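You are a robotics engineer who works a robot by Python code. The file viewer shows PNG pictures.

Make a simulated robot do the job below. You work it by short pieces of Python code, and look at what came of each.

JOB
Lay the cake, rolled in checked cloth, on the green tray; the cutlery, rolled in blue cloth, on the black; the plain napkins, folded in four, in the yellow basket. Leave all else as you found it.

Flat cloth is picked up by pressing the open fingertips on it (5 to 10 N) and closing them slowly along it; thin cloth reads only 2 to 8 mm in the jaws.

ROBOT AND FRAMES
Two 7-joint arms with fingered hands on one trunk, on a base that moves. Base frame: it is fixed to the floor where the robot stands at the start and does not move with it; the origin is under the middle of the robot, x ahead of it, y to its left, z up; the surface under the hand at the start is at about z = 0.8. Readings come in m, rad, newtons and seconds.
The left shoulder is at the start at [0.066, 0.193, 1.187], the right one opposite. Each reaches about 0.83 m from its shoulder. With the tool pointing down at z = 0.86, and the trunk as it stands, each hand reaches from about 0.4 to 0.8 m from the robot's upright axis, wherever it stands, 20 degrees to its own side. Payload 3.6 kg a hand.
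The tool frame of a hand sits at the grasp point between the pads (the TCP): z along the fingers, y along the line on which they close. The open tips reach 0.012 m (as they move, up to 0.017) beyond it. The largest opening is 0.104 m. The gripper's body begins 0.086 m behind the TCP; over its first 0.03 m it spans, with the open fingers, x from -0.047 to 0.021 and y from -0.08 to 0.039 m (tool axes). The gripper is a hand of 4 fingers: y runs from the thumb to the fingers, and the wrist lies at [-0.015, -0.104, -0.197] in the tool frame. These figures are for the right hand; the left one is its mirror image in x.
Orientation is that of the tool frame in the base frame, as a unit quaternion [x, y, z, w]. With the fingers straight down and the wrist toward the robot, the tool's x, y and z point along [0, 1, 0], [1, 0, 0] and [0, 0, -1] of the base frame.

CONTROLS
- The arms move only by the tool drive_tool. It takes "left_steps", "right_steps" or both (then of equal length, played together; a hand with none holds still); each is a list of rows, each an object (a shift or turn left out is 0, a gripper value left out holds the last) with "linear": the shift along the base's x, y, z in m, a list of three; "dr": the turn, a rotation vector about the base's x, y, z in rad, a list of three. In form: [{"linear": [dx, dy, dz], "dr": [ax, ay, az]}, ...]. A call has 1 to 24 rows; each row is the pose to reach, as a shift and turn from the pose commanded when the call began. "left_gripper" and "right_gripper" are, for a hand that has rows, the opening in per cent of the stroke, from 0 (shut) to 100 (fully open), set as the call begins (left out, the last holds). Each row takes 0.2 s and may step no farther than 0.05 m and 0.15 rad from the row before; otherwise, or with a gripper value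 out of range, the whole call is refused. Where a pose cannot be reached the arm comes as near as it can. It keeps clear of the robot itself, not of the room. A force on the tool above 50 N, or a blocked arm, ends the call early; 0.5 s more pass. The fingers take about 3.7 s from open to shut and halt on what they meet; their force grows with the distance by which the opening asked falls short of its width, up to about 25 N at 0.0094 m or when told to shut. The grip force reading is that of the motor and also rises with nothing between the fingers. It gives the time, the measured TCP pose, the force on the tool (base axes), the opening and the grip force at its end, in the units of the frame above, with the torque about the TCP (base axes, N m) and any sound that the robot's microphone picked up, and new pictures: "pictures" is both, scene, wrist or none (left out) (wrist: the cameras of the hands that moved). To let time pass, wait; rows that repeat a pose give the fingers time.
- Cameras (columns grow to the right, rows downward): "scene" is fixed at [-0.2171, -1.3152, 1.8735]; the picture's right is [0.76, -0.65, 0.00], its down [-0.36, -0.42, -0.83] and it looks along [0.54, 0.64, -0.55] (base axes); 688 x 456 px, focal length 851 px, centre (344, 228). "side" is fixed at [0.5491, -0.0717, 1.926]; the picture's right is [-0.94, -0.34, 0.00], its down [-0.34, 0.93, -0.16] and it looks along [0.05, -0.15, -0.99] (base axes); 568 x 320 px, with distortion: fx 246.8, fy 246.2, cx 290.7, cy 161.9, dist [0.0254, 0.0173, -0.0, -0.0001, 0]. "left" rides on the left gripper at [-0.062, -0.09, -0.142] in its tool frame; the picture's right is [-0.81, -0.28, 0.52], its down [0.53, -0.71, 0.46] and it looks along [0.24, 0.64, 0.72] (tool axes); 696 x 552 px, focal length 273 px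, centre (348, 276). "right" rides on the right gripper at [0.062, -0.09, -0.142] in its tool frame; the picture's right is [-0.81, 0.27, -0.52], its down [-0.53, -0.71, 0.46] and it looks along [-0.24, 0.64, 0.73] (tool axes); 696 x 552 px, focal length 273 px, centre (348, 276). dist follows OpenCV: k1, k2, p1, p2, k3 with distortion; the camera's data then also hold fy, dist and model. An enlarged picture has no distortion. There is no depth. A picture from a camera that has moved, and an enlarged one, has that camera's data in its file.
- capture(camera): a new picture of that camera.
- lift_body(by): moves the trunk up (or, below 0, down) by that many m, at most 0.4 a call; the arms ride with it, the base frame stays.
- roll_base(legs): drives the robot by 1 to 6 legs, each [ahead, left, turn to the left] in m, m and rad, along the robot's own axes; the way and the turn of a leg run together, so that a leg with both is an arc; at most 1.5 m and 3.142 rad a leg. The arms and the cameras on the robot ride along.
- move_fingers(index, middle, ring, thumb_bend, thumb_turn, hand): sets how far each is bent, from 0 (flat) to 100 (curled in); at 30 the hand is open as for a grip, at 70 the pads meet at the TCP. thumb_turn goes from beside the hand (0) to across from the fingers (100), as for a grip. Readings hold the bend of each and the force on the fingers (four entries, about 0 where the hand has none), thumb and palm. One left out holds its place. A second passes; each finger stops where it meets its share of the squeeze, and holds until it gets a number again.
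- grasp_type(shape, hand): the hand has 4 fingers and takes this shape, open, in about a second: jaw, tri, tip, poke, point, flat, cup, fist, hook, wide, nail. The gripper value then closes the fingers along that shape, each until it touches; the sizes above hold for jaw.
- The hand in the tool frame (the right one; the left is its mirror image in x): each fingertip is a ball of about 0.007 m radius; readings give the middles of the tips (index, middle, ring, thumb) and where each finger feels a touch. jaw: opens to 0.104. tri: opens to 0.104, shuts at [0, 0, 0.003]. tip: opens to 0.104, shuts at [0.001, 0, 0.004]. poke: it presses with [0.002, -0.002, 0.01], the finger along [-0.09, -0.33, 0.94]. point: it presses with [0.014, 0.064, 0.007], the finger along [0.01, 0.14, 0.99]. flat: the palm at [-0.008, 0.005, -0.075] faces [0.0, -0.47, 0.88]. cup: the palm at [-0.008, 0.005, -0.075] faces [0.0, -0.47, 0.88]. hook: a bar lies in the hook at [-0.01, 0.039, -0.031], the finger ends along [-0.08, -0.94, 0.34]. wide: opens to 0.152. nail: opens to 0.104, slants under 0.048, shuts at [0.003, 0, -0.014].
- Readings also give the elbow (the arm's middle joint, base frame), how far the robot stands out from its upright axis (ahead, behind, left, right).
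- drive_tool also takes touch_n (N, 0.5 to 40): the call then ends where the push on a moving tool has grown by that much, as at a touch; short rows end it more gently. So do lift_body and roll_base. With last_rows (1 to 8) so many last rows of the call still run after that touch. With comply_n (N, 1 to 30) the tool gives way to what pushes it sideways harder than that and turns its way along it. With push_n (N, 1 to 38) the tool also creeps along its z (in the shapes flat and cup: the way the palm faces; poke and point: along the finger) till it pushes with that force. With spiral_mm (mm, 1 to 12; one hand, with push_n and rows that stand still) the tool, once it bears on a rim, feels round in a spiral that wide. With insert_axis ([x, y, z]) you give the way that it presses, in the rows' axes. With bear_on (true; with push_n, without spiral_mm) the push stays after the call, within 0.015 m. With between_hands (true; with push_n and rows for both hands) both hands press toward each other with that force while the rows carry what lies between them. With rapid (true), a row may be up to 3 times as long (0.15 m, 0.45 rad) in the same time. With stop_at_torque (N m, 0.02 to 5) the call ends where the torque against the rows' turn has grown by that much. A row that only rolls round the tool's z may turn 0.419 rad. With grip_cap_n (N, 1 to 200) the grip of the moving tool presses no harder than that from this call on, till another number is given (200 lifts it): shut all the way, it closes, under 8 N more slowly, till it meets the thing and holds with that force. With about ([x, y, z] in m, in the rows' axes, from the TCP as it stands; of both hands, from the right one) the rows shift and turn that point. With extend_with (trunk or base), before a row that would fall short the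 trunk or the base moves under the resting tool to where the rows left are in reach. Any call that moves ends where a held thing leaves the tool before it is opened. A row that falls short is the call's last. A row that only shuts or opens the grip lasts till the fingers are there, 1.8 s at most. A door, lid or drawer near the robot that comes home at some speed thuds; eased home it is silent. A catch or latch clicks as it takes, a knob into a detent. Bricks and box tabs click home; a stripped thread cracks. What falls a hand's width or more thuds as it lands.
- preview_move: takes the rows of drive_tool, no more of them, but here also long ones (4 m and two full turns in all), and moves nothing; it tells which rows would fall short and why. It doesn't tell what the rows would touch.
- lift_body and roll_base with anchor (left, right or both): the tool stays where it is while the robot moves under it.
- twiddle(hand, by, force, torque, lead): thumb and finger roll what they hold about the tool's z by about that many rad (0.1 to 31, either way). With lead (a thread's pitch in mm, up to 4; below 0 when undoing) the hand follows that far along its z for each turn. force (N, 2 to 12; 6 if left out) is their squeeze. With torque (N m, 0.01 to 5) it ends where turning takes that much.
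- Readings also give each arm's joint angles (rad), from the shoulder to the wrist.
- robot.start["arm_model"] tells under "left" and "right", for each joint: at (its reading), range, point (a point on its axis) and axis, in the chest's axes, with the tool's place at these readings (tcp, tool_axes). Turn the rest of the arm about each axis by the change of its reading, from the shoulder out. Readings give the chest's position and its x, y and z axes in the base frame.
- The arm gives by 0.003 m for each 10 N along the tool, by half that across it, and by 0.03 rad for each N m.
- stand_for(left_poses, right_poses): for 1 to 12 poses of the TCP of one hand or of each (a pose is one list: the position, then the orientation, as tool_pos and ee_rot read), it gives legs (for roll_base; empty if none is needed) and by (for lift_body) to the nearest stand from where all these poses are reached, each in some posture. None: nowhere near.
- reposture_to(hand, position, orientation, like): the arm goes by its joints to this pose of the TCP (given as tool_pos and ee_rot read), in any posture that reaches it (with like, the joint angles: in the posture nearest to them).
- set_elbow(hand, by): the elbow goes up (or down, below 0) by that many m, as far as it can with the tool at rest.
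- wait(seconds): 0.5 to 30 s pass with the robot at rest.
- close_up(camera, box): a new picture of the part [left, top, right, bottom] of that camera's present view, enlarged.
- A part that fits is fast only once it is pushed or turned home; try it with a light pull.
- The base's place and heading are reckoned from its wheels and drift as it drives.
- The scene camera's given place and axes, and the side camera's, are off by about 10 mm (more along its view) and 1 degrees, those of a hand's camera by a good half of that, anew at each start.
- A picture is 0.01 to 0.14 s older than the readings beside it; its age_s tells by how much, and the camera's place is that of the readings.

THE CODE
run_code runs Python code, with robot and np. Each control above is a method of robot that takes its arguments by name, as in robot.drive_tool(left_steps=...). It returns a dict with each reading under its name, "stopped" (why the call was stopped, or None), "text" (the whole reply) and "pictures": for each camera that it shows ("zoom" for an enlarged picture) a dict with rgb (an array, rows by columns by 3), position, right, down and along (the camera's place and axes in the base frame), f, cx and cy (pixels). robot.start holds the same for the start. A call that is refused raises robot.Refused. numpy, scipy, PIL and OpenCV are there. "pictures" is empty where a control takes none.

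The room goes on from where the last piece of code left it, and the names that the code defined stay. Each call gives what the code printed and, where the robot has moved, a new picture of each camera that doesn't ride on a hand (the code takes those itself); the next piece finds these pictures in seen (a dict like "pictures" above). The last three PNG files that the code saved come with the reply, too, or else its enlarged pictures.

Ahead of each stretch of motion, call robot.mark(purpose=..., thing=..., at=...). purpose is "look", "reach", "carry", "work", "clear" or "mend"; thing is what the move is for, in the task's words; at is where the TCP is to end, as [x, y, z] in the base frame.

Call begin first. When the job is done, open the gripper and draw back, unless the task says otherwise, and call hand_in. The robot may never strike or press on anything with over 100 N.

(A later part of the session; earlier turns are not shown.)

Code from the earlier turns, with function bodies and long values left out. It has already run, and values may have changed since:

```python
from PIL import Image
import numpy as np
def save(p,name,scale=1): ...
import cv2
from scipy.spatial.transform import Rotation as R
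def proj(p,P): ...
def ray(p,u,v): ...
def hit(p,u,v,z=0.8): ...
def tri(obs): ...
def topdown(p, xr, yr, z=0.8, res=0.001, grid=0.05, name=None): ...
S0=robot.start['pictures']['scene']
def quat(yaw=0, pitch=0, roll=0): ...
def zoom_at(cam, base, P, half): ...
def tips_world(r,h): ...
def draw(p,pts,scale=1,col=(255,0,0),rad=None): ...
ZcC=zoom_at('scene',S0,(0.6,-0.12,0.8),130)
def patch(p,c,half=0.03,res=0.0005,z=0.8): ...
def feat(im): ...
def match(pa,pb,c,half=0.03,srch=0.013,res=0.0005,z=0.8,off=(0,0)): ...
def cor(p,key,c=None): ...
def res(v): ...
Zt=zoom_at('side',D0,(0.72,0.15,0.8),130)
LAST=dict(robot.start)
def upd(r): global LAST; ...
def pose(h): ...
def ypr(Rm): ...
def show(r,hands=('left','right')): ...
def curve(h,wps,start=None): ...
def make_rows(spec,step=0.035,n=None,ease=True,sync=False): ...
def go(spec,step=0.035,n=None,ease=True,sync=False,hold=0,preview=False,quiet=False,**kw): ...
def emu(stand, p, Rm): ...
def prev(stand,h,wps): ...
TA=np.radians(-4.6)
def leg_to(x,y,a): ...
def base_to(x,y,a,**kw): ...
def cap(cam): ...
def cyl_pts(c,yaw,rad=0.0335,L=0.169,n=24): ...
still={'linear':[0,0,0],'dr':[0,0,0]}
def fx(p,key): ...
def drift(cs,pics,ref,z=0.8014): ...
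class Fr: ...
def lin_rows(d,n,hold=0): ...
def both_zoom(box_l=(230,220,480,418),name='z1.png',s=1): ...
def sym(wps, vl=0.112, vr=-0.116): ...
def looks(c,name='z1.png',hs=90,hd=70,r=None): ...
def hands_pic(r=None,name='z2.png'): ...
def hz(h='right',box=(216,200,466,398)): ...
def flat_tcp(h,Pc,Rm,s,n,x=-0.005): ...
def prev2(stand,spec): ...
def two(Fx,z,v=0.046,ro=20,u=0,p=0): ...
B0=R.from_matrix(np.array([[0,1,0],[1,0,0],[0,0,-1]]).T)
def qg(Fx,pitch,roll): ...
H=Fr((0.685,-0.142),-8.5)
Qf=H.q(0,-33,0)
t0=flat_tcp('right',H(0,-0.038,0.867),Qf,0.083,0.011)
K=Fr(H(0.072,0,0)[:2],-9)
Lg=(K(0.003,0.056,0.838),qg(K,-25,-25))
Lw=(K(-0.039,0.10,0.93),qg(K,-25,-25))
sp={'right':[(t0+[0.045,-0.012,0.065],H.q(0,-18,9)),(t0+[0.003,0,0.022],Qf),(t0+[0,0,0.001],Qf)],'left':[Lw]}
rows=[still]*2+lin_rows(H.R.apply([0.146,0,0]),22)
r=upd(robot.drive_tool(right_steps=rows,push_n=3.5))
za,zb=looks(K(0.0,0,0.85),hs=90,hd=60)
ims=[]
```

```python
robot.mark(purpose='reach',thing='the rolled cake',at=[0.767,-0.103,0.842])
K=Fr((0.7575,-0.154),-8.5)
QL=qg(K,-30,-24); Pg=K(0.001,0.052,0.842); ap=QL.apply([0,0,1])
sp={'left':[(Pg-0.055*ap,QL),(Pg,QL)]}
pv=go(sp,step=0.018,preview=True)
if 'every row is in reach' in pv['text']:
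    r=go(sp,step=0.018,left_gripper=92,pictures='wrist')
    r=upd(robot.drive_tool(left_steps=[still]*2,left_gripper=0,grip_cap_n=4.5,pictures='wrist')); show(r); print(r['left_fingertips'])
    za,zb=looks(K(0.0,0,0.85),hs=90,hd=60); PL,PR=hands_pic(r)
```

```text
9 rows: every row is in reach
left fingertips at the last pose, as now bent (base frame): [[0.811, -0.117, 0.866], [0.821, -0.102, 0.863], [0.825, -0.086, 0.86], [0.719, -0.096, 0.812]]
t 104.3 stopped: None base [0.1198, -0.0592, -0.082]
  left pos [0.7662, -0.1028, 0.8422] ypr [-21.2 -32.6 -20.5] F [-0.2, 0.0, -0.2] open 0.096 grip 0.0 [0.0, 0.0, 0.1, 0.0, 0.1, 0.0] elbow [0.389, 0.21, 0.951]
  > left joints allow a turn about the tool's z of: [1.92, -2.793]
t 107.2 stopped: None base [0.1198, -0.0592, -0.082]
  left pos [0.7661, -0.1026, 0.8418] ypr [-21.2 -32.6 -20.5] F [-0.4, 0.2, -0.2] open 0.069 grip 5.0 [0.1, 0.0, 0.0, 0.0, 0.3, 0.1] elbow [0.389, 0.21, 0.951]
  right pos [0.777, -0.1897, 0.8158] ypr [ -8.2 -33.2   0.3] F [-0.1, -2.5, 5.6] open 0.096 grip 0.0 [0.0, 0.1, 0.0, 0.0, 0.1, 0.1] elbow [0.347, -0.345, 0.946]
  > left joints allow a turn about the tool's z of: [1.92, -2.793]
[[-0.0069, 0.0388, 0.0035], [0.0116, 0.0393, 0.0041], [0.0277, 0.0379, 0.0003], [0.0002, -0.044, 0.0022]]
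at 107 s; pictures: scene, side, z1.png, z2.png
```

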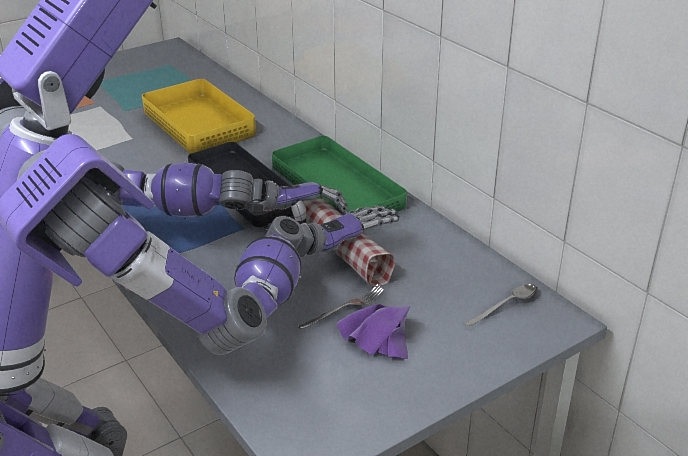

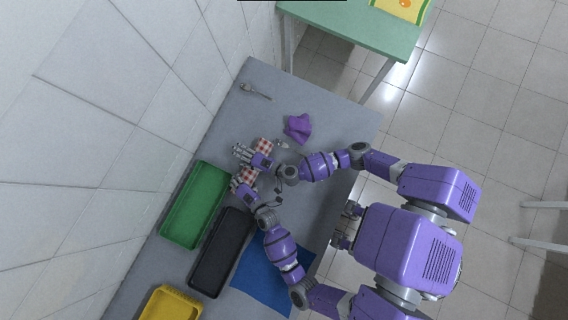

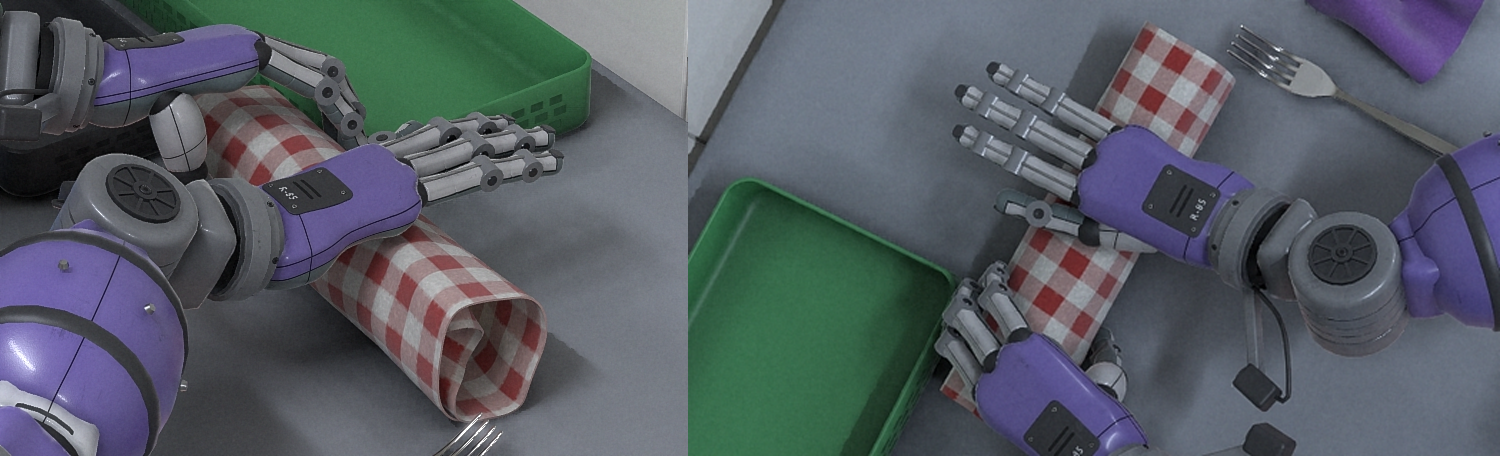

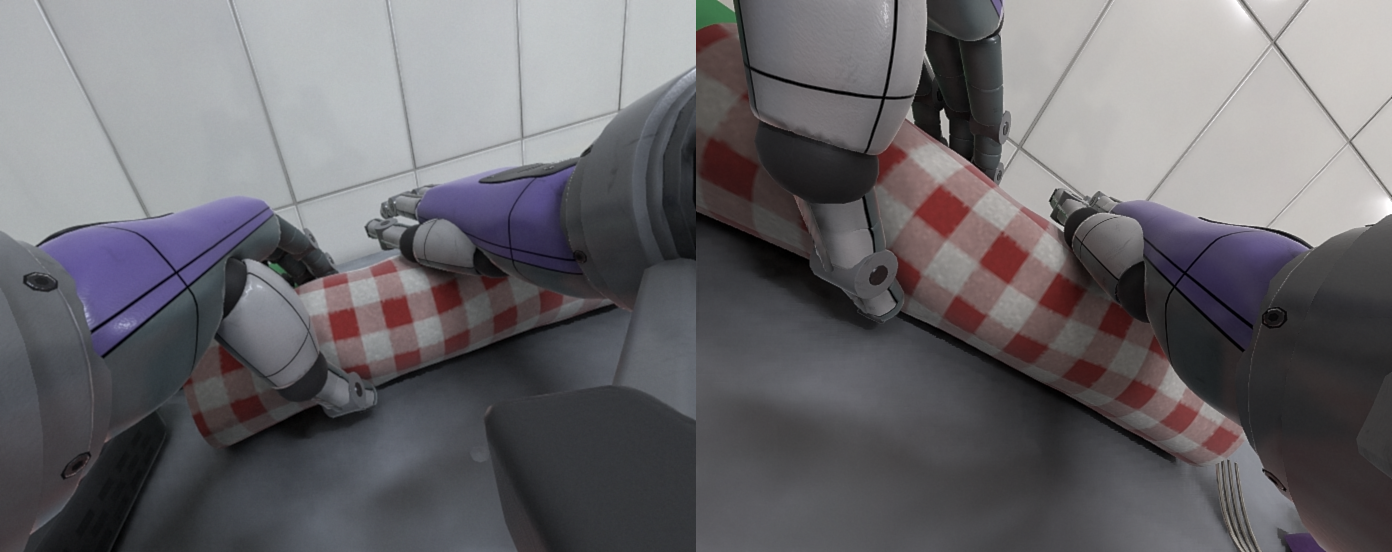

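```python
robot.mark(purpose='reach',thing='the rolled cake',at=[0.751,-0.206,0.842])
QR=qg(K,-30,24); Pg=K(0.001,-0.052,0.842); ap=QR.apply([0,0,1])
p0,R0=pose('right')
sp={'right':[(p0+K.R.apply([-0.003,-0.004,0.012]),None),(p0+K.R.apply([-0.02,-0.035,0.035]),qg(K,-32,6)),(Pg-0.075*ap,QR)]}
pv=go(sp,step=0.02,preview=True)
if 'every row is in reach' in pv['text']:
    r=go(sp,step=0.02)
    r=upd(robot.grasp_type(shape='jaw',hand='right'))
    za,zb=looks(K(0.0,0,0.85),hs=90,hd=60); PL,PR=hands_pic()
    Image.fromarray(topdown(zb,(0.58,0.90),(-0.35,0.08),z=0.838,res=0.0006,grid=0.025)).save('z3.png')
    show(r)
```

```text
11 rows: every row is in reach
right fingertips at the last pose, as now bent (base frame): [[0.781, -0.239, 0.971], [0.794, -0.26, 0.963], [0.786, -0.281, 0.955], [0.736, -0.219, 0.977]]
t 110.0 stopped: None base [0.1198, -0.0591, -0.082]
  right pos [0.7123, -0.2305, 0.8985] ypr [  3.9 -32.3  20. ] F [1.4, -0.4, -0.4] open 0.096 grip 0.0 [0.0, 0.1, 0.0, 0.1, 0.0, 0.0] elbow [0.287, -0.464, 0.986]
  > right joints allow a turn about the tool's z of: [2.443, -5.585]
t 110.9 stopped: None base [0.1198, -0.0591, -0.082]
  left pos [0.7665, -0.1027, 0.8418] ypr [-21.2 -32.6 -20.5] F [-0.7, 0.1, 0.3] open 0.069 grip 4.0 [0.0, 0.1, 0.0, 0.0, 0.2, 0.1] elbow [0.389, 0.21, 0.951]
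  right pos [0.7124, -0.2305, 0.8984] ypr [  3.9 -32.3  20. ] F [1.4, -0.5, -0.5] open 0.0972 grip 0.0 [0.1, 0.1, 0.1, 0.0, 0.0, 0.0] elbow [0.287, -0.464, 0.986]
at 111 s; pictures: scene, side, z1.png, z2.png, z3.png
```

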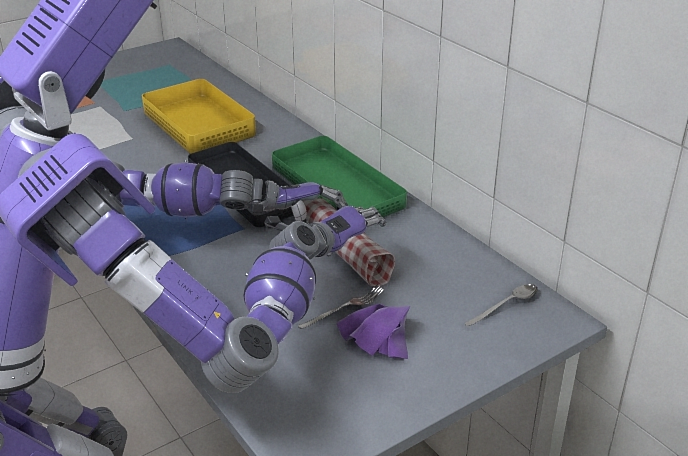

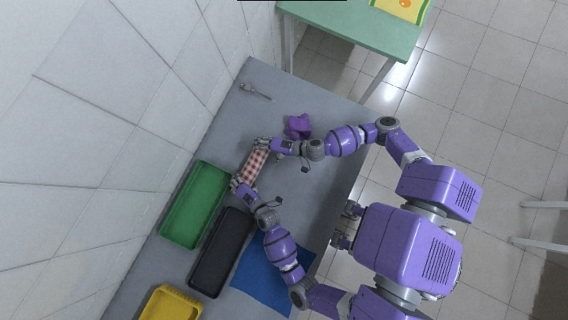

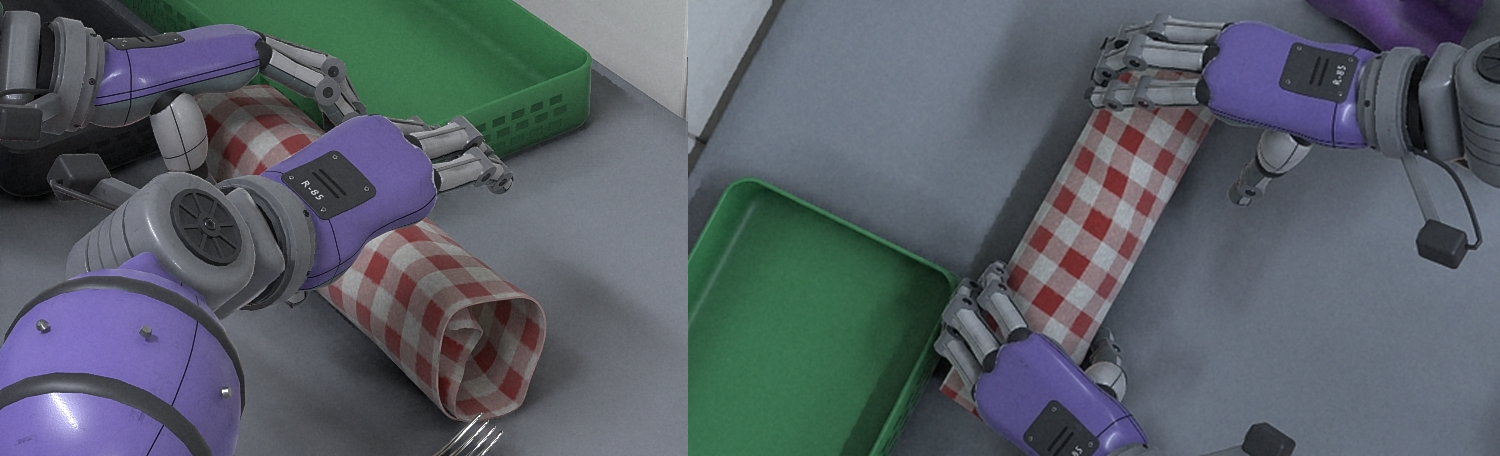

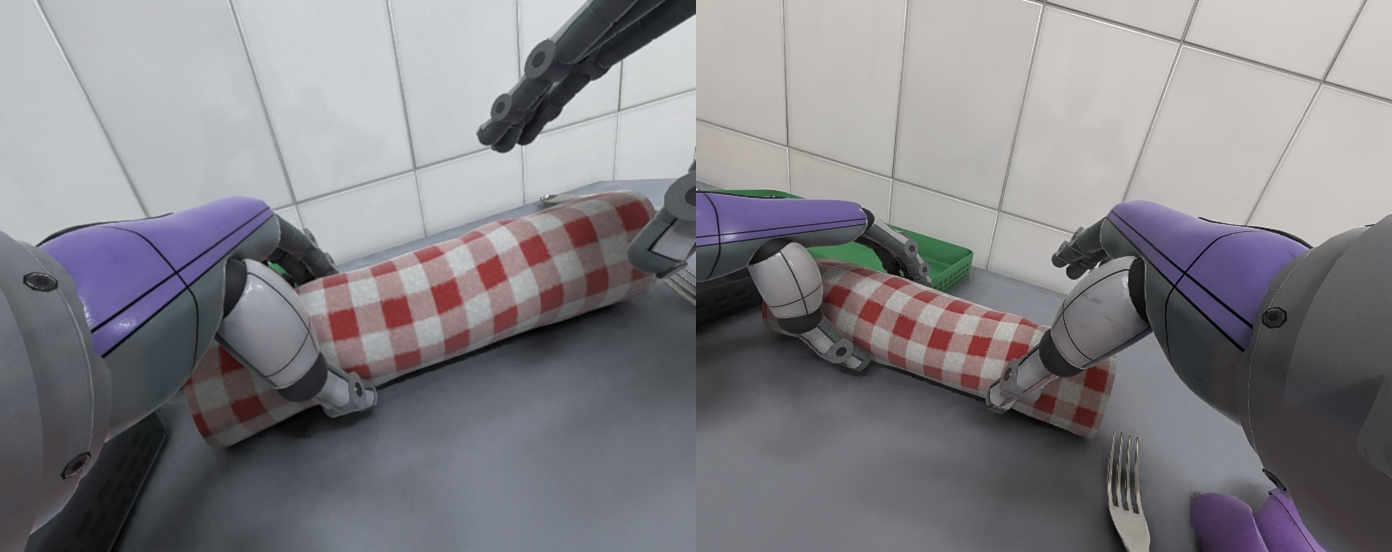

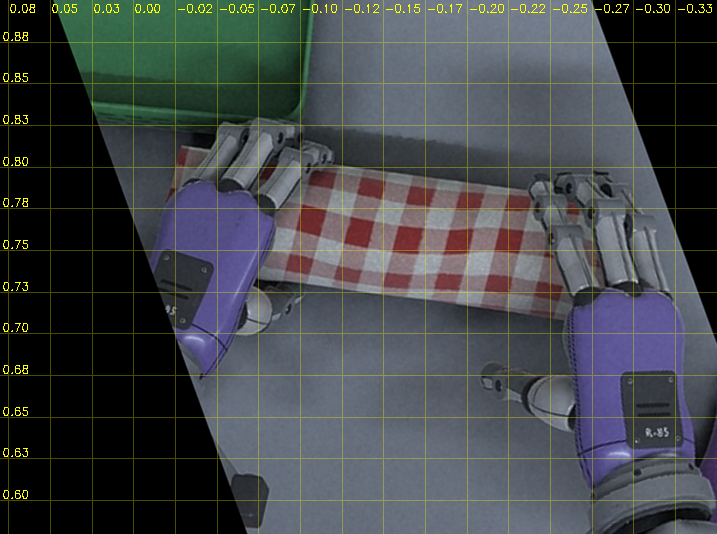

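```python
Pg=K(0.003,-0.050,0.842)
r=go({'right':[(Pg,QR)]},step=0.02,right_gripper=95)
r=upd(robot.drive_tool(right_steps=[still]*2,right_gripper=0,grip_cap_n=4.5,pictures='wrist')); show(r); print(r['right_fingertips'])
# rigid carry of both hands: pose of each hand relative to the roll
def obj(Fx,z,pitch): return Fx(0,0,z),Fx.R*R.from_euler('y',pitch,degrees=True)
oc,oR=obj(Fr(K(0.002,0,0)[:2],-8.5),0.8375,-30)
REL={h:(oR.inv().apply(pose(h)[0]-oc),oR.inv()*pose(h)[1]) for h in ('left','right')}
def carry(wps):
    out={h:[] for h in REL}
    for c,yaw,pitch in wps:
        Q=R.from_euler('z',yaw,degrees=True)*R.from_euler('y',pitch,degrees=True)
        for h in REL: out[h].append((np.array(c,float)+Q.apply(REL[h][0]),Q*REL[h][1]))
    return out
robot.mark(purpose='carry',thing='the rolled cake',at=[0.9,0.03,0.845])
sp=carry([(oc+[-0.004,0,0.02],-8.5,-30),(oc+[-0.01,0.002,0.05],-8,-25)])
r=go(sp,step=0.011,sync=True,pictures='wrist')
za,zb=looks(K(0.0,0,0.88),hs=90,hd=60); PL,PR=hands_pic(r)
```

```text
t 112.6 stopped: None base [0.1198, -0.0591, -0.082]
  right pos [0.7534, -0.2029, 0.8421] ypr [  3.9 -32.1  21. ] F [1.4, -0.6, -0.4] open 0.0966 grip 0.0 [0.1, 0.1, 0.0, 0.0, 0.0, 0.1] elbow [0.313, -0.412, 0.958]
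  > right joints allow a turn about the tool's z of: [3.316, -5.585]
t 115.8 stopped: None base [0.1198, -0.0592, -0.082]
  left pos [0.766, -0.1024, 0.8416] ypr [-21.5 -32.4 -20.4] F [-1.8, 0.6, -0.1] open 0.0693 grip 4.4 [0.0, 0.0, 0.2, 0.1, 0.1, 0.0] elbow [0.39, 0.211, 0.951]
  right pos [0.7539, -0.2044, 0.844] ypr [  3.8 -32.4  20.8] F [3.7, -1.8, 2.4] open 0.0663 grip 4.7 [0.0, 0.5, 0.0, 0.0, 0.1, 0.0] elbow [0.312, -0.412, 0.958]
  > right joints allow a turn about the tool's z of: [3.316, -5.585]
[[0.0062, 0.0297, 0.0038], [-0.0117, 0.0276, 0.0041], [-0.0281, 0.0274, 0.0], [0.0026, -0.0553, 0.0022]]
t 117.8 stopped: None base [0.1198, -0.0591, -0.082]
  left pos [0.7568, -0.1004, 0.8909] ypr [-19.  -27.5 -21.5] F [-2.4, 2.0, -2.8] open 0.0687 grip 4.6 [0.0, 0.0, 0.0, 0.0, 0.1, 0.0] elbow [0.407, 0.228, 0.973]
  right pos [0.7448, -0.2021, 0.8919] ypr [  2.6 -26.8  21.9] F [3.7, -2.3, -1.4] open 0.0657 grip 4.1 [0.0, 0.4, 0.0, 0.1, 0.0, 0.0] elbow [0.33, -0.44, 0.992]
  > left joints allow a turn about the tool's z of: [2.269, -2.793]
  > right joints allow a turn about the tool's z of: [3.142, -5.76]
at 118 s; pictures: scene, side, z1.png, z2.png
```

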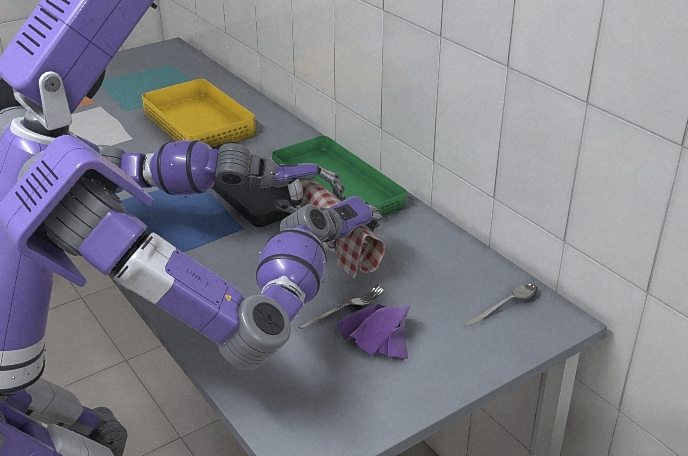

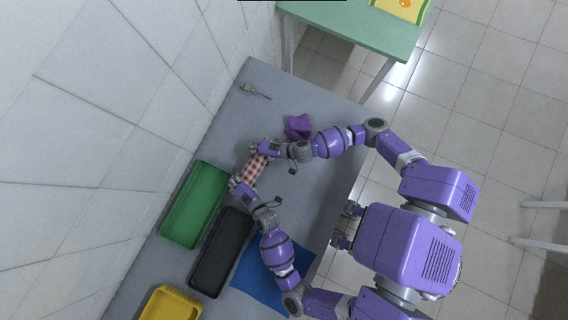

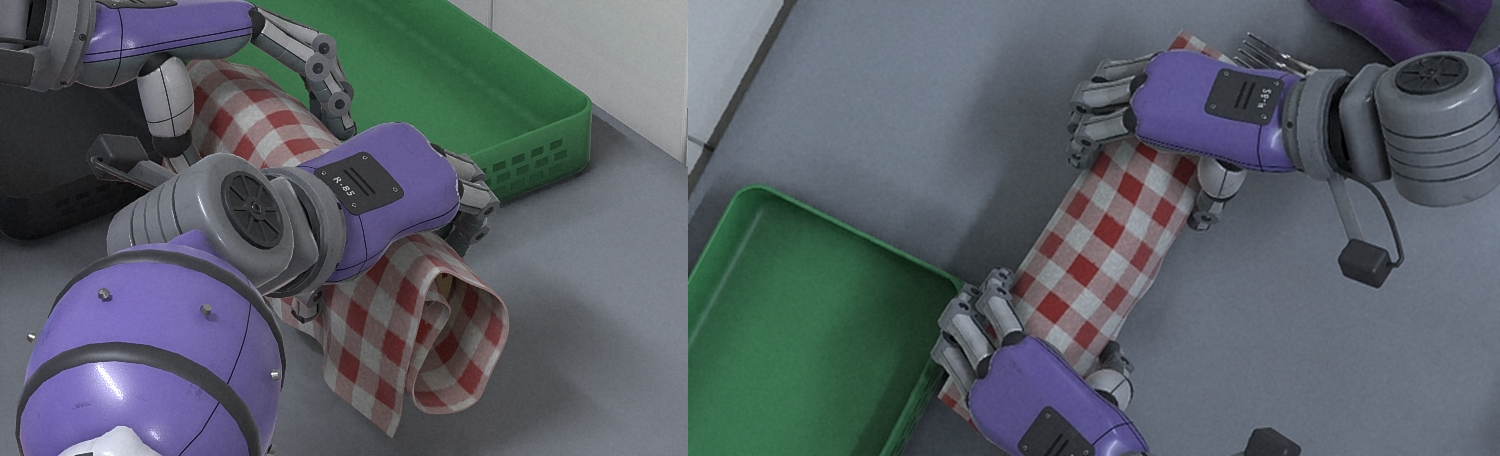

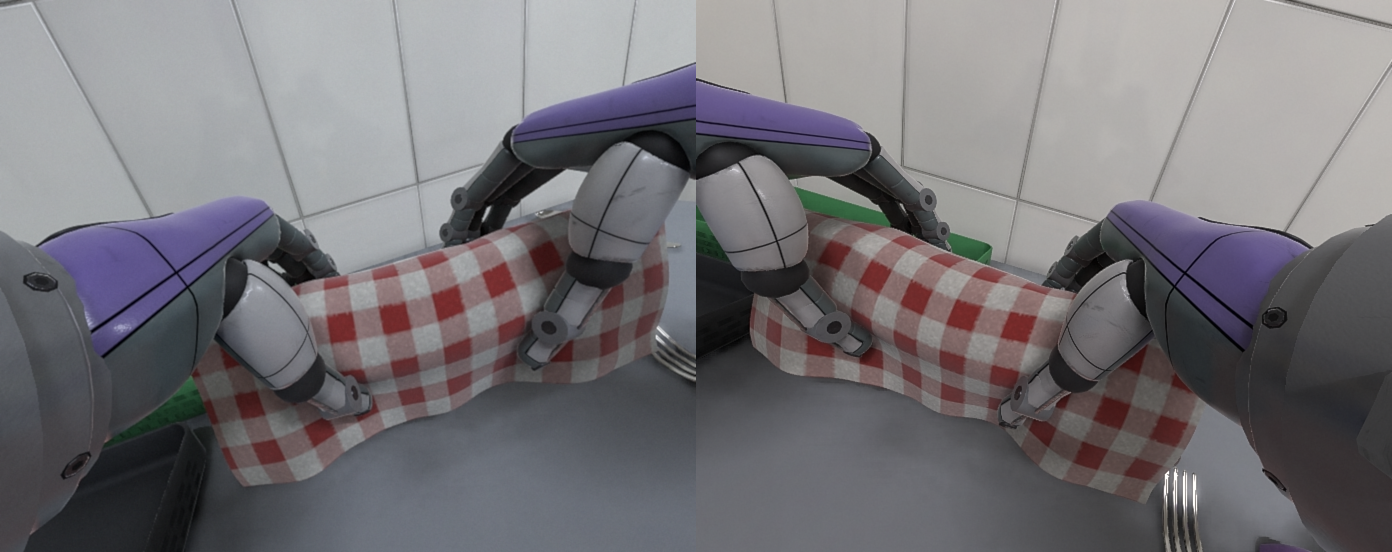

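```python
def gc(h):
    T=np.array(LAST[h+'_fingertips']); p0,R0=pose(h); return p0+R0.apply([0,(T[:2,1].mean()+T[3,1])/2,0.003])
a,b=gc('left'),gc('right'); print(a,b)
axv=(a-b)/np.linalg.norm(a-b); yaw=np.degrees(np.arctan2(-axv[0],axv[1])); tilt=np.degrees(np.arcsin(axv[2])); print(yaw,tilt)
oc=(a+b)/2; oR=R.from_euler('z',yaw,degrees=True)*R.from_euler('x',tilt,degrees=True)*R.from_euler('y',-25,degrees=True)
REL={h:(oR.inv().apply(pose(h)[0]-oc),oR.inv()*pose(h)[1]) for h in ('left','right')}
T=Fr((0.9235,0.069),-5.5)
seq=[(oc+[0.01,0.05,0.04],-9,-15),((0.79,0.0,0.93),-5.5,0)]
sp=carry(seq); pv=go(sp,step=0.02,sync=True,preview=True)
for stand in [(0.235,0.015,TA),(0.245,0.03,TA)]:
    prev2(stand,carry([(T(-0.005,0,0.93),-5.5,3),(T(-0.005,0,0.86),-5.5,12),(T(-0.026,0,0.841),-5.5,12)]))
```

```text
[ 0.75484104 -0.10134668  0.88700689] [ 0.73351892 -0.19925287  0.88355548]
-12.286100412446869 1.972765364633143
11 rows: every row is in reach
left fingertips at the last pose, as now bent (base frame): [[0.835, 0.043, 0.933], [0.837, 0.059, 0.926], [0.837, 0.076, 0.922], [0.753, 0.053, 0.93]]
right fingertips at the last pose, as now bent (base frame): [[0.828, -0.044, 0.932], [0.826, -0.059, 0.924], [0.825, -0.076, 0.922], [0.743, -0.047, 0.931]]
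(0.235, 0.015, np.float64(-0.08028514559173916)) -> ['every row is in reach']
(0.245, 0.03, np.float64(-0.08028514559173916)) -> ['every row is in reach']
at 118 s; pictures: scene, side
```

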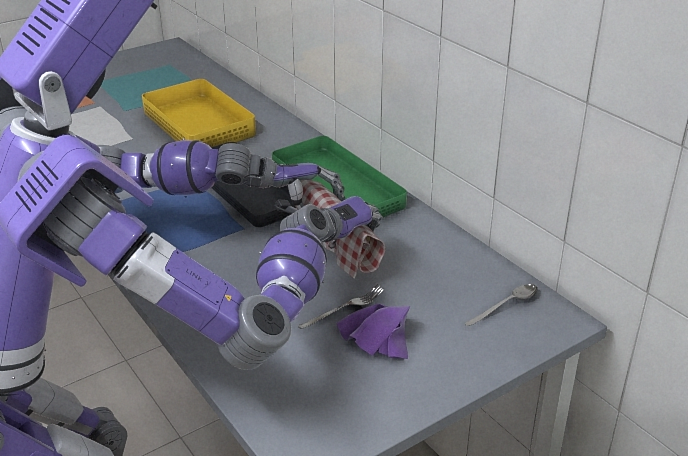

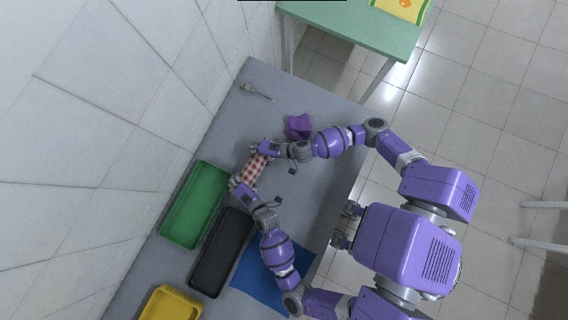

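```python
sp=carry([(oc+[0.008,0.04,0.035],-10,-22),((0.80,-0.005,0.932),-5.5,-12)])
r=go(sp,step=0.02,sync=True)
r=base_to(0.235,0.015,TA)
oc=(gc('left')+gc('right'))/2; print(oc)
za,zb=looks(T(0.0,0,0.87),hs=100,hd=75); PL,PR=hands_pic()
def tray_pts(T,z,hw=0.083,hl=0.177): return [T(u,v,z) for u in (-hw,hw) for v in np.linspace(-hl,hl,25)]+[T(u,v,z) for v in (-hl,hl) for u in np.linspace(-hw,hw,12)]
Image.fromarray(np.hstack([draw(PL,tray_pts(T,0.845)),draw(PR,tray_pts(T,0.845))])).save('z2.png')
Image.fromarray(np.hstack([draw(za,tray_pts(T,0.845)+list(tips_world(LAST,'right'))+list(tips_world(LAST,'left')))])).save('z3.png')
```

```text
t 120.9 stopped: None base [0.1198, -0.0592, -0.082]
  left pos [0.8071, 0.0465, 0.9365] ypr [ -6.5 -13.2 -24.4] F [-1.4, 1.8, -2.5] open 0.0687 grip 4.3 [0.0, 0.0, 0.0, 0.0, 0.2, 0.1] elbow [0.425, 0.294, 1.044]
  right pos [0.8083, -0.0553, 0.9374] ypr [  4.1 -12.8  22.9] F [2.4, -1.3, -2.1] open 0.0654 grip 4.2 [0.0, 0.4, 0.1, 0.1, 0.0, 0.1] elbow [0.442, -0.321, 1.048]
  > left joints allow a turn about the tool's z of: [0.349, -1.92]
  > right joints allow a turn about the tool's z of: [1.222, -0.524]
t 122.8 stopped: None base [0.2328, 0.0176, -0.086]
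  left pos [0.924, 0.1195, 0.9354] ypr [ -6.5 -13.3 -24.5] F [-1.4, 1.9, -2.4] open 0.0687 grip 4.3 [0.0, 0.0, 0.0, 0.0, 0.2, 0.0] elbow [0.542, 0.368, 1.044]
  right pos [0.9252, 0.0178, 0.9365] ypr [  4.  -12.9  22.9] F [2.1, -1.1, -2.1] open 0.0654 grip 4.8 [0.1, 0.5, 0.0, 0.1, 0.0, 0.1] elbow [0.558, -0.248, 1.047]
  chest [0.2843, 0.0127, 1.1962] stands out [0.75, 0.26, 0.46, 0.31]
[0.91673142 0.06875956 0.93149514]
at 123 s; pictures: scene, side, z1.png, z2.png, z3.png
```

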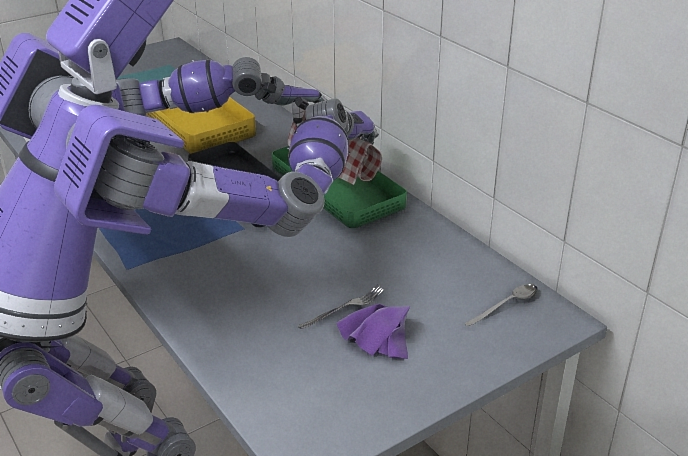

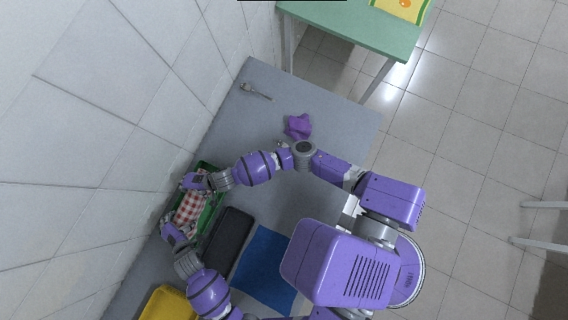

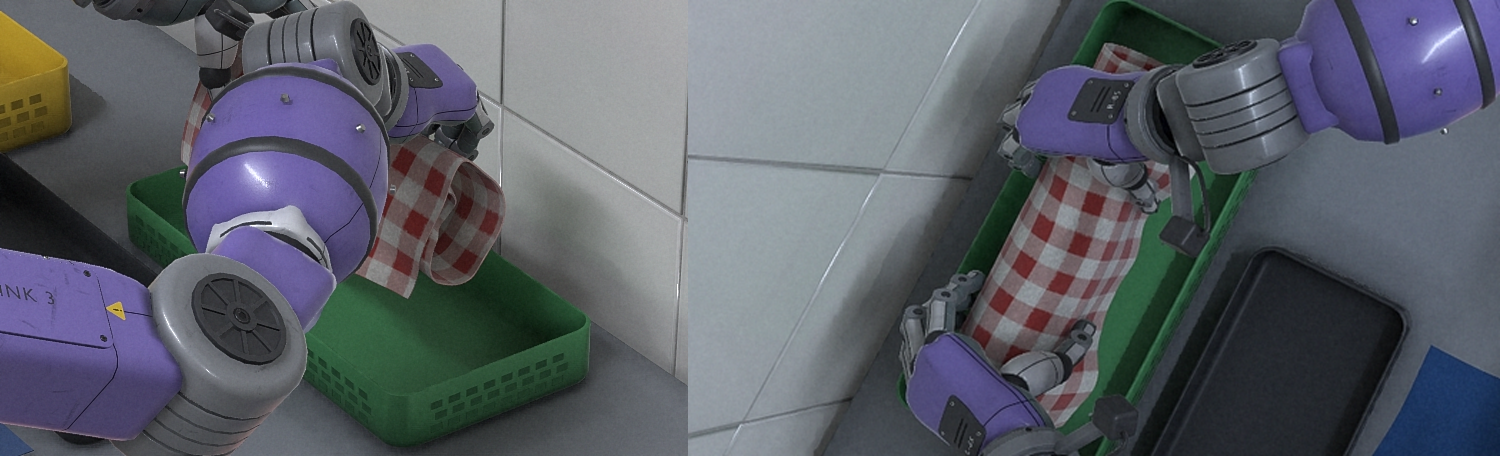

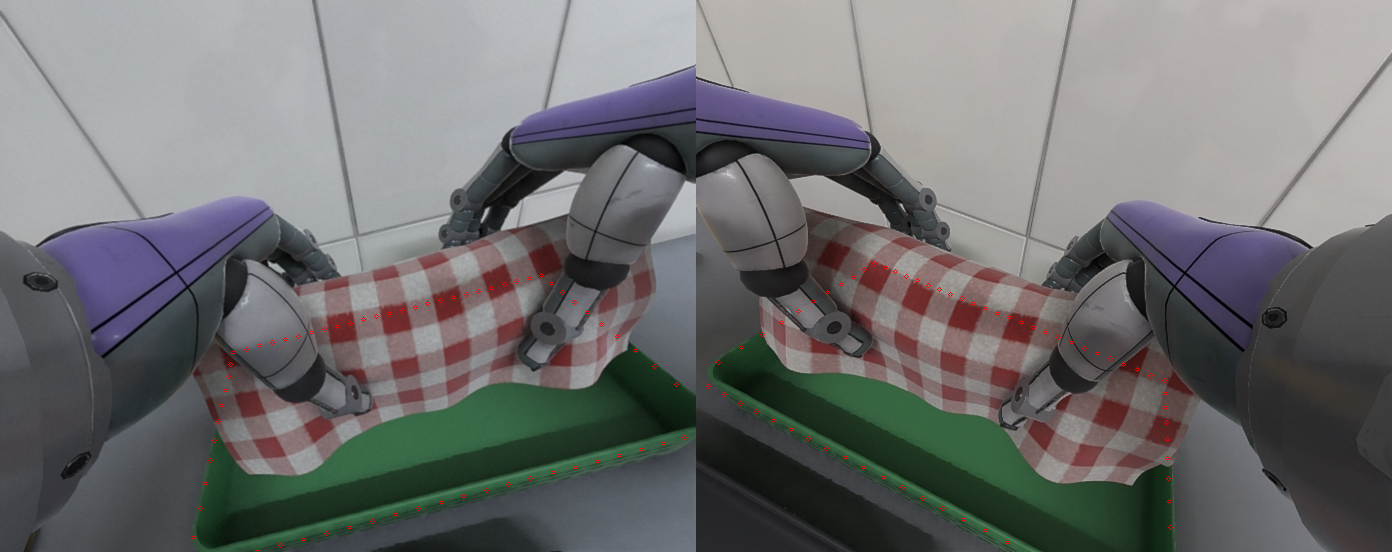

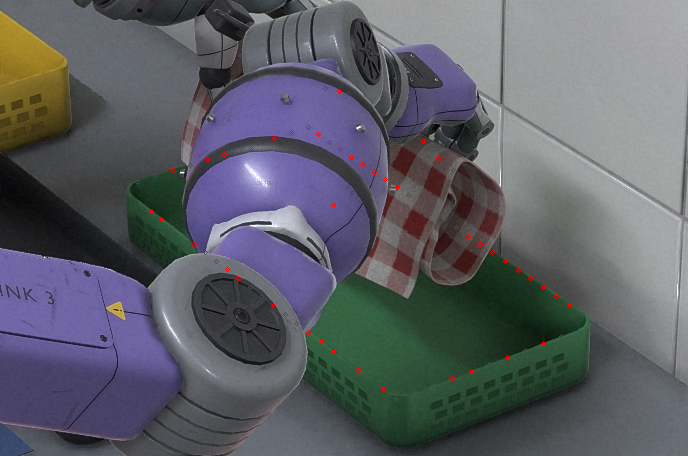

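```python
T=Fr((0.926,0.069),-5.5)
sp=carry([(T(0.0,0.004,0.895),-5.5,2),(T(0.002,0.004,0.862),-5.5,12),(T(-0.012,0.004,0.849),-5.5,14),(T(-0.025,0.004,0.842),-5.5,14)])
pv=go(sp,step=0.012,sync=True,preview=True)
if 'every row is in reach' in pv['text']:
    r=go(sp,step=0.012,sync=True,pictures='wrist')
    za,zb=looks(T(0.0,0,0.85),hs=100,hd=75); PL,PR=hands_pic(r)
```

```text
17 rows: right hand would fall short: row 13, 14 (row 13: the arm is stretched; short by 0.007 m and 0.035 rad; another posture of the arm reaches the last pose; with extend_with the robot looks for a place from which the rows are in reach)
left fingertips at the last pose, as now bent (base frame): [[0.945, 0.118, 0.834], [0.946, 0.134, 0.828], [0.945, 0.151, 0.825], [0.865, 0.128, 0.851]]
right fingertips at the last pose, as now bent (base frame): [[0.938, 0.03, 0.834], [0.935, 0.016, 0.826], [0.933, -0.001, 0.824], [0.855, 0.026, 0.853]]
at 123 s; pictures: scene, side
```

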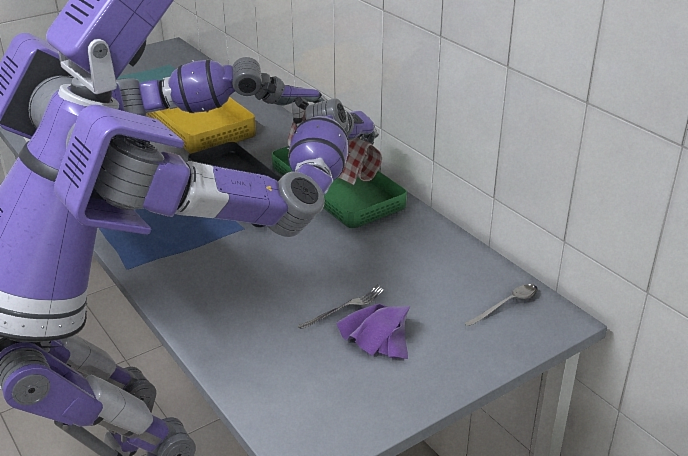

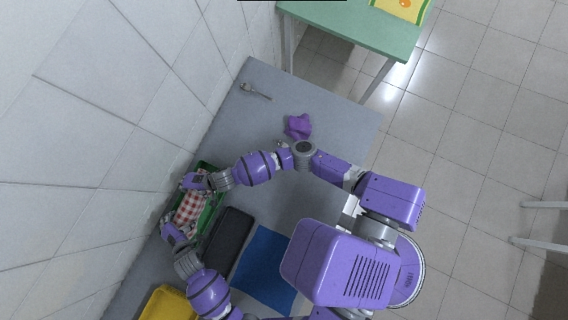

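```python
sp=carry([(T(-0.002,0.0,0.895),-5.5,-3),(T(-0.001,0.0,0.864),-5.5,4),(T(-0.014,0.0,0.849),-5.5,8),(T(-0.025,0.0,0.842),-5.5,11)])
pv=go(sp,step=0.012,sync=True,preview=True)
if 'every row is in reach' in pv['text']:
    r=go(sp,step=0.012,sync=True,pictures='wrist')
    za,zb=looks(T(0.0,0,0.85),hs=100,hd=75); PL,PR=hands_pic(r)
```

```text
14 rows: every row is in reach
left fingertips at the last pose, as now bent (base frame): [[0.945, 0.114, 0.837], [0.946, 0.13, 0.83], [0.946, 0.147, 0.827], [0.864, 0.124, 0.849]]
right fingertips at the last pose, as now bent (base frame): [[0.938, 0.026, 0.836], [0.935, 0.011, 0.828], [0.934, -0.005, 0.826], [0.855, 0.023, 0.851]]
t 126.5 stopped: None base [0.2331, 0.0177, -0.086]
  left pos [0.9089, 0.1219, 0.8452] ypr [  3.4  11.6 -22.6] F [-0.7, -0.2, 1.4] open 0.069 grip 4.5 [0.0, 0.1, 0.1, 0.0, 0.1, 0.0] elbow [0.571, 0.319, 1.044]
  right pos [0.9104, 0.0197, 0.8425] ypr [-6.2 12.6 24.4] F [2.5, 2.1, -2.4] open 0.0657 grip 4.8 [0.0, 0.3, 0.1, 0.0, 0.1, 0.0] elbow [0.573, -0.182, 1.062]
  > left joints allow a turn about the tool's z of: [0.698, -1.222]
  > right joints allow a turn about the tool's z of: [0.524, -0.349]
at 127 s; pictures: scene, side, z1.png, z2.png
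```

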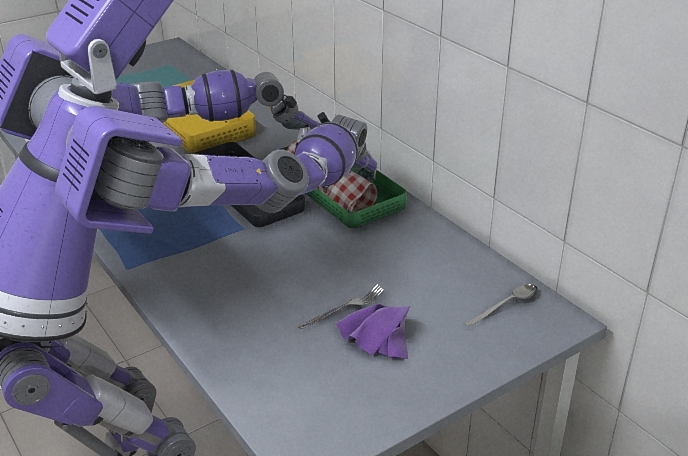

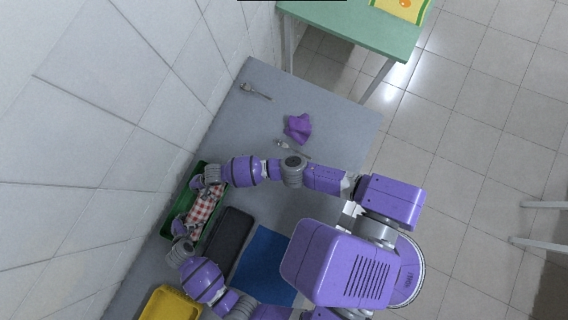

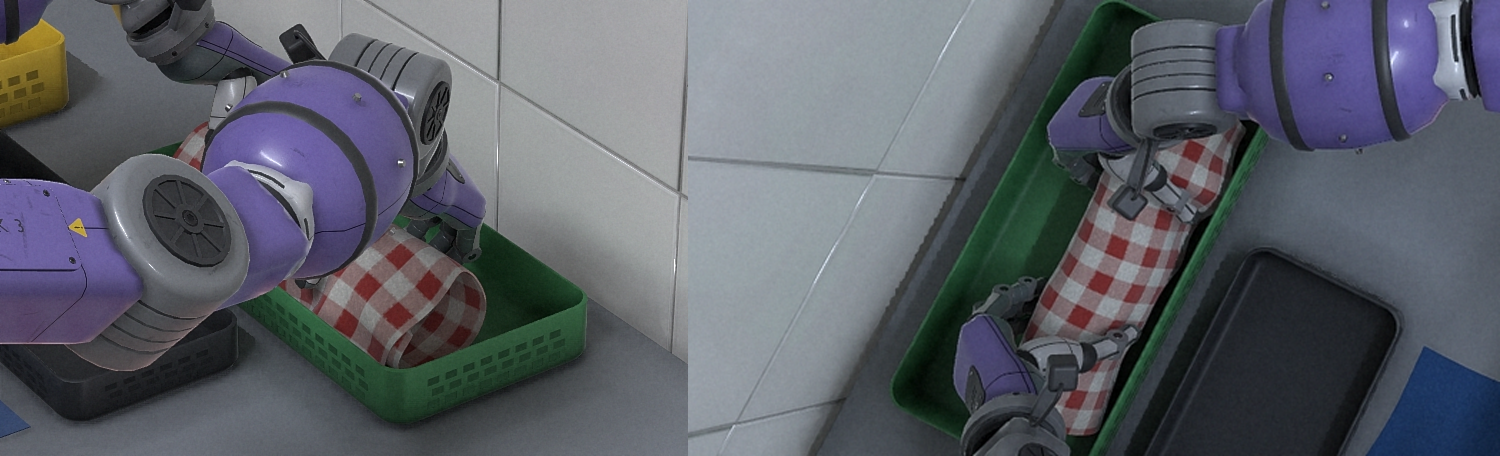

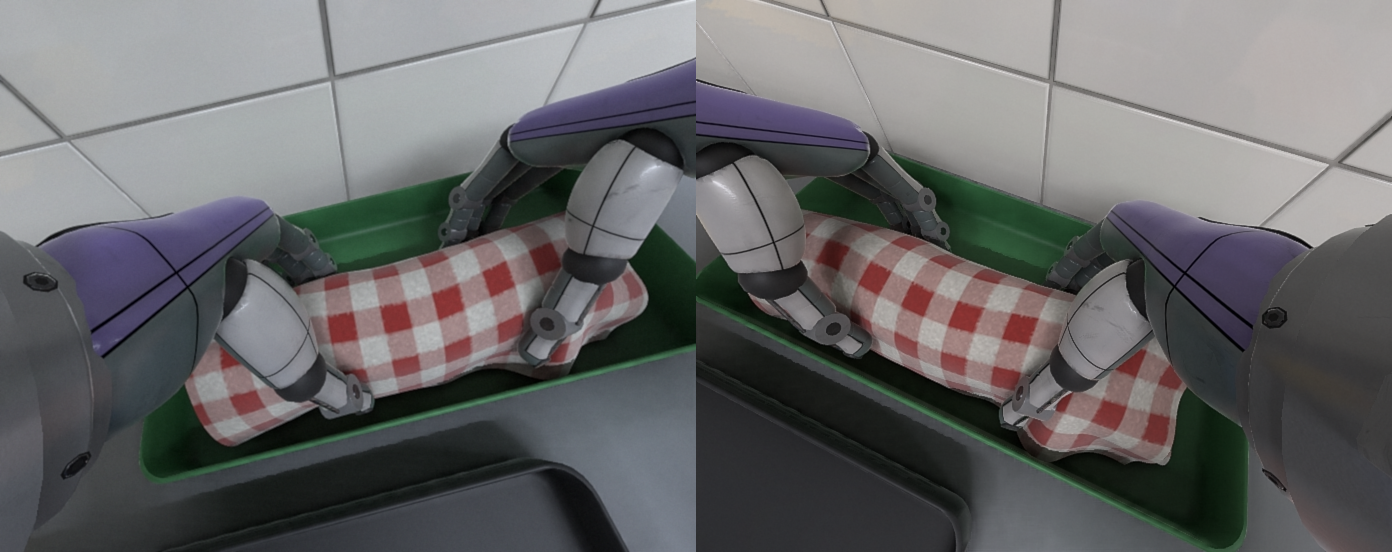

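```python
robot.mark(purpose='clear',thing='the rolled cake',at=[0.87,-0.02,0.95])
r=upd(robot.drive_tool(left_steps=lin_rows([0.003,0,0],2,2),right_steps=lin_rows([0.001,0,-0.001],2,2),left_gripper=90,right_gripper=92)); show(r); print(r['left_fingertips'],r['right_fingertips'])
pl_,Rl=pose('left'); pr_,Rr=pose('right')
sp={'left':[(pl_+[0.002,0.008,0.035],None),(pl_+[-0.005,0.025,0.075],quat(0,3,-15)),((0.86,0.18,0.96),quat(-5,0,-5))],
    'right':[(pr_+[0.001,-0.008,0.035],None),(pr_+[-0.01,-0.025,0.075],quat(-5,3,15)),((0.86,-0.06,0.96),quat(-5,0,5))]}
pv=go(sp,step=0.02,sync=True,preview=True)
r=go(sp,step=0.02,sync=True,pictures='wrist')
za,zb=looks(T(0.0,0,0.85),hs=100,hd=75); PL,PR=hands_pic(r)
```

```text
t 127.6 stopped: None base [0.2331, 0.0177, -0.086]
  left pos [0.9122, 0.1219, 0.8449] ypr [  3.7  11.6 -22.7] F [0.3, 0.0, -0.6] open 0.0933 grip 0.0 [0.0, 0.1, 0.1, 0.1, 0.0, 0.1] elbow [0.573, 0.315, 1.045]
  right pos [0.9104, 0.0197, 0.8411] ypr [-6.2 12.6 24.4] F [0.5, 1.6, -0.9] open 0.0969 grip 0.0 [0.1, 0.1, 0.0, 0.1, 0.0, 0.1] elbow [0.573, -0.181, 1.062]
  > left joints allow a turn about the tool's z of: [0.698, -1.047]
  > right joints allow a turn about the tool's z of: [0.524, -0.349]
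[[-0.0061, 0.0533, 0.0047], [0.0112, 0.0544, 0.0037], [0.0283, 0.0539, 0.0007], [0.0002, -0.0537, 0.0026]] [[0.0062, 0.0536, 0.0048], [-0.0112, 0.0551, 0.0036], [-0.0279, 0.0555, 0.0005], [0.0003, -0.0567, 0.0029]]
12 rows: every row is in reach
left fingertips at the last pose, as now bent (base frame): [[0.912, 0.169, 0.956], [0.914, 0.186, 0.955], [0.916, 0.203, 0.956], [0.805, 0.185, 0.957]]
right fingertips at the last pose, as now bent (base frame): [[0.915, -0.058, 0.957], [0.914, -0.075, 0.955], [0.913, -0.092, 0.958], [0.805, -0.055, 0.957]]
t 130.6 stopped: None base [0.2331, 0.0177, -0.086]
  left pos [0.8594, 0.1805, 0.9602] ypr [-5.3  0.  -5. ] F [0.0, -0.2, -0.5] open 0.0933 grip 0.0 [0.0, 0.0, 0.1, 0.0, 0.0, 0.0] elbow [0.54, 0.401, 1.09]
  right pos [0.8605, -0.0607, 0.9607] ypr [-4.8  0.   5. ] F [0.1, 0.3, 0.0] open 0.0966 grip 0.1 [0.0, 0.0, 0.1, 0.0, 0.1, 0.0] elbow [0.562, -0.289, 1.086]
  > left joints allow a turn about the tool's z of: [1.745, -2.269]
  > right joints allow a turn about the tool's z of: [1.396, -1.745]
at 131 s; pictures: scene, side, z1.png, z2.png
```

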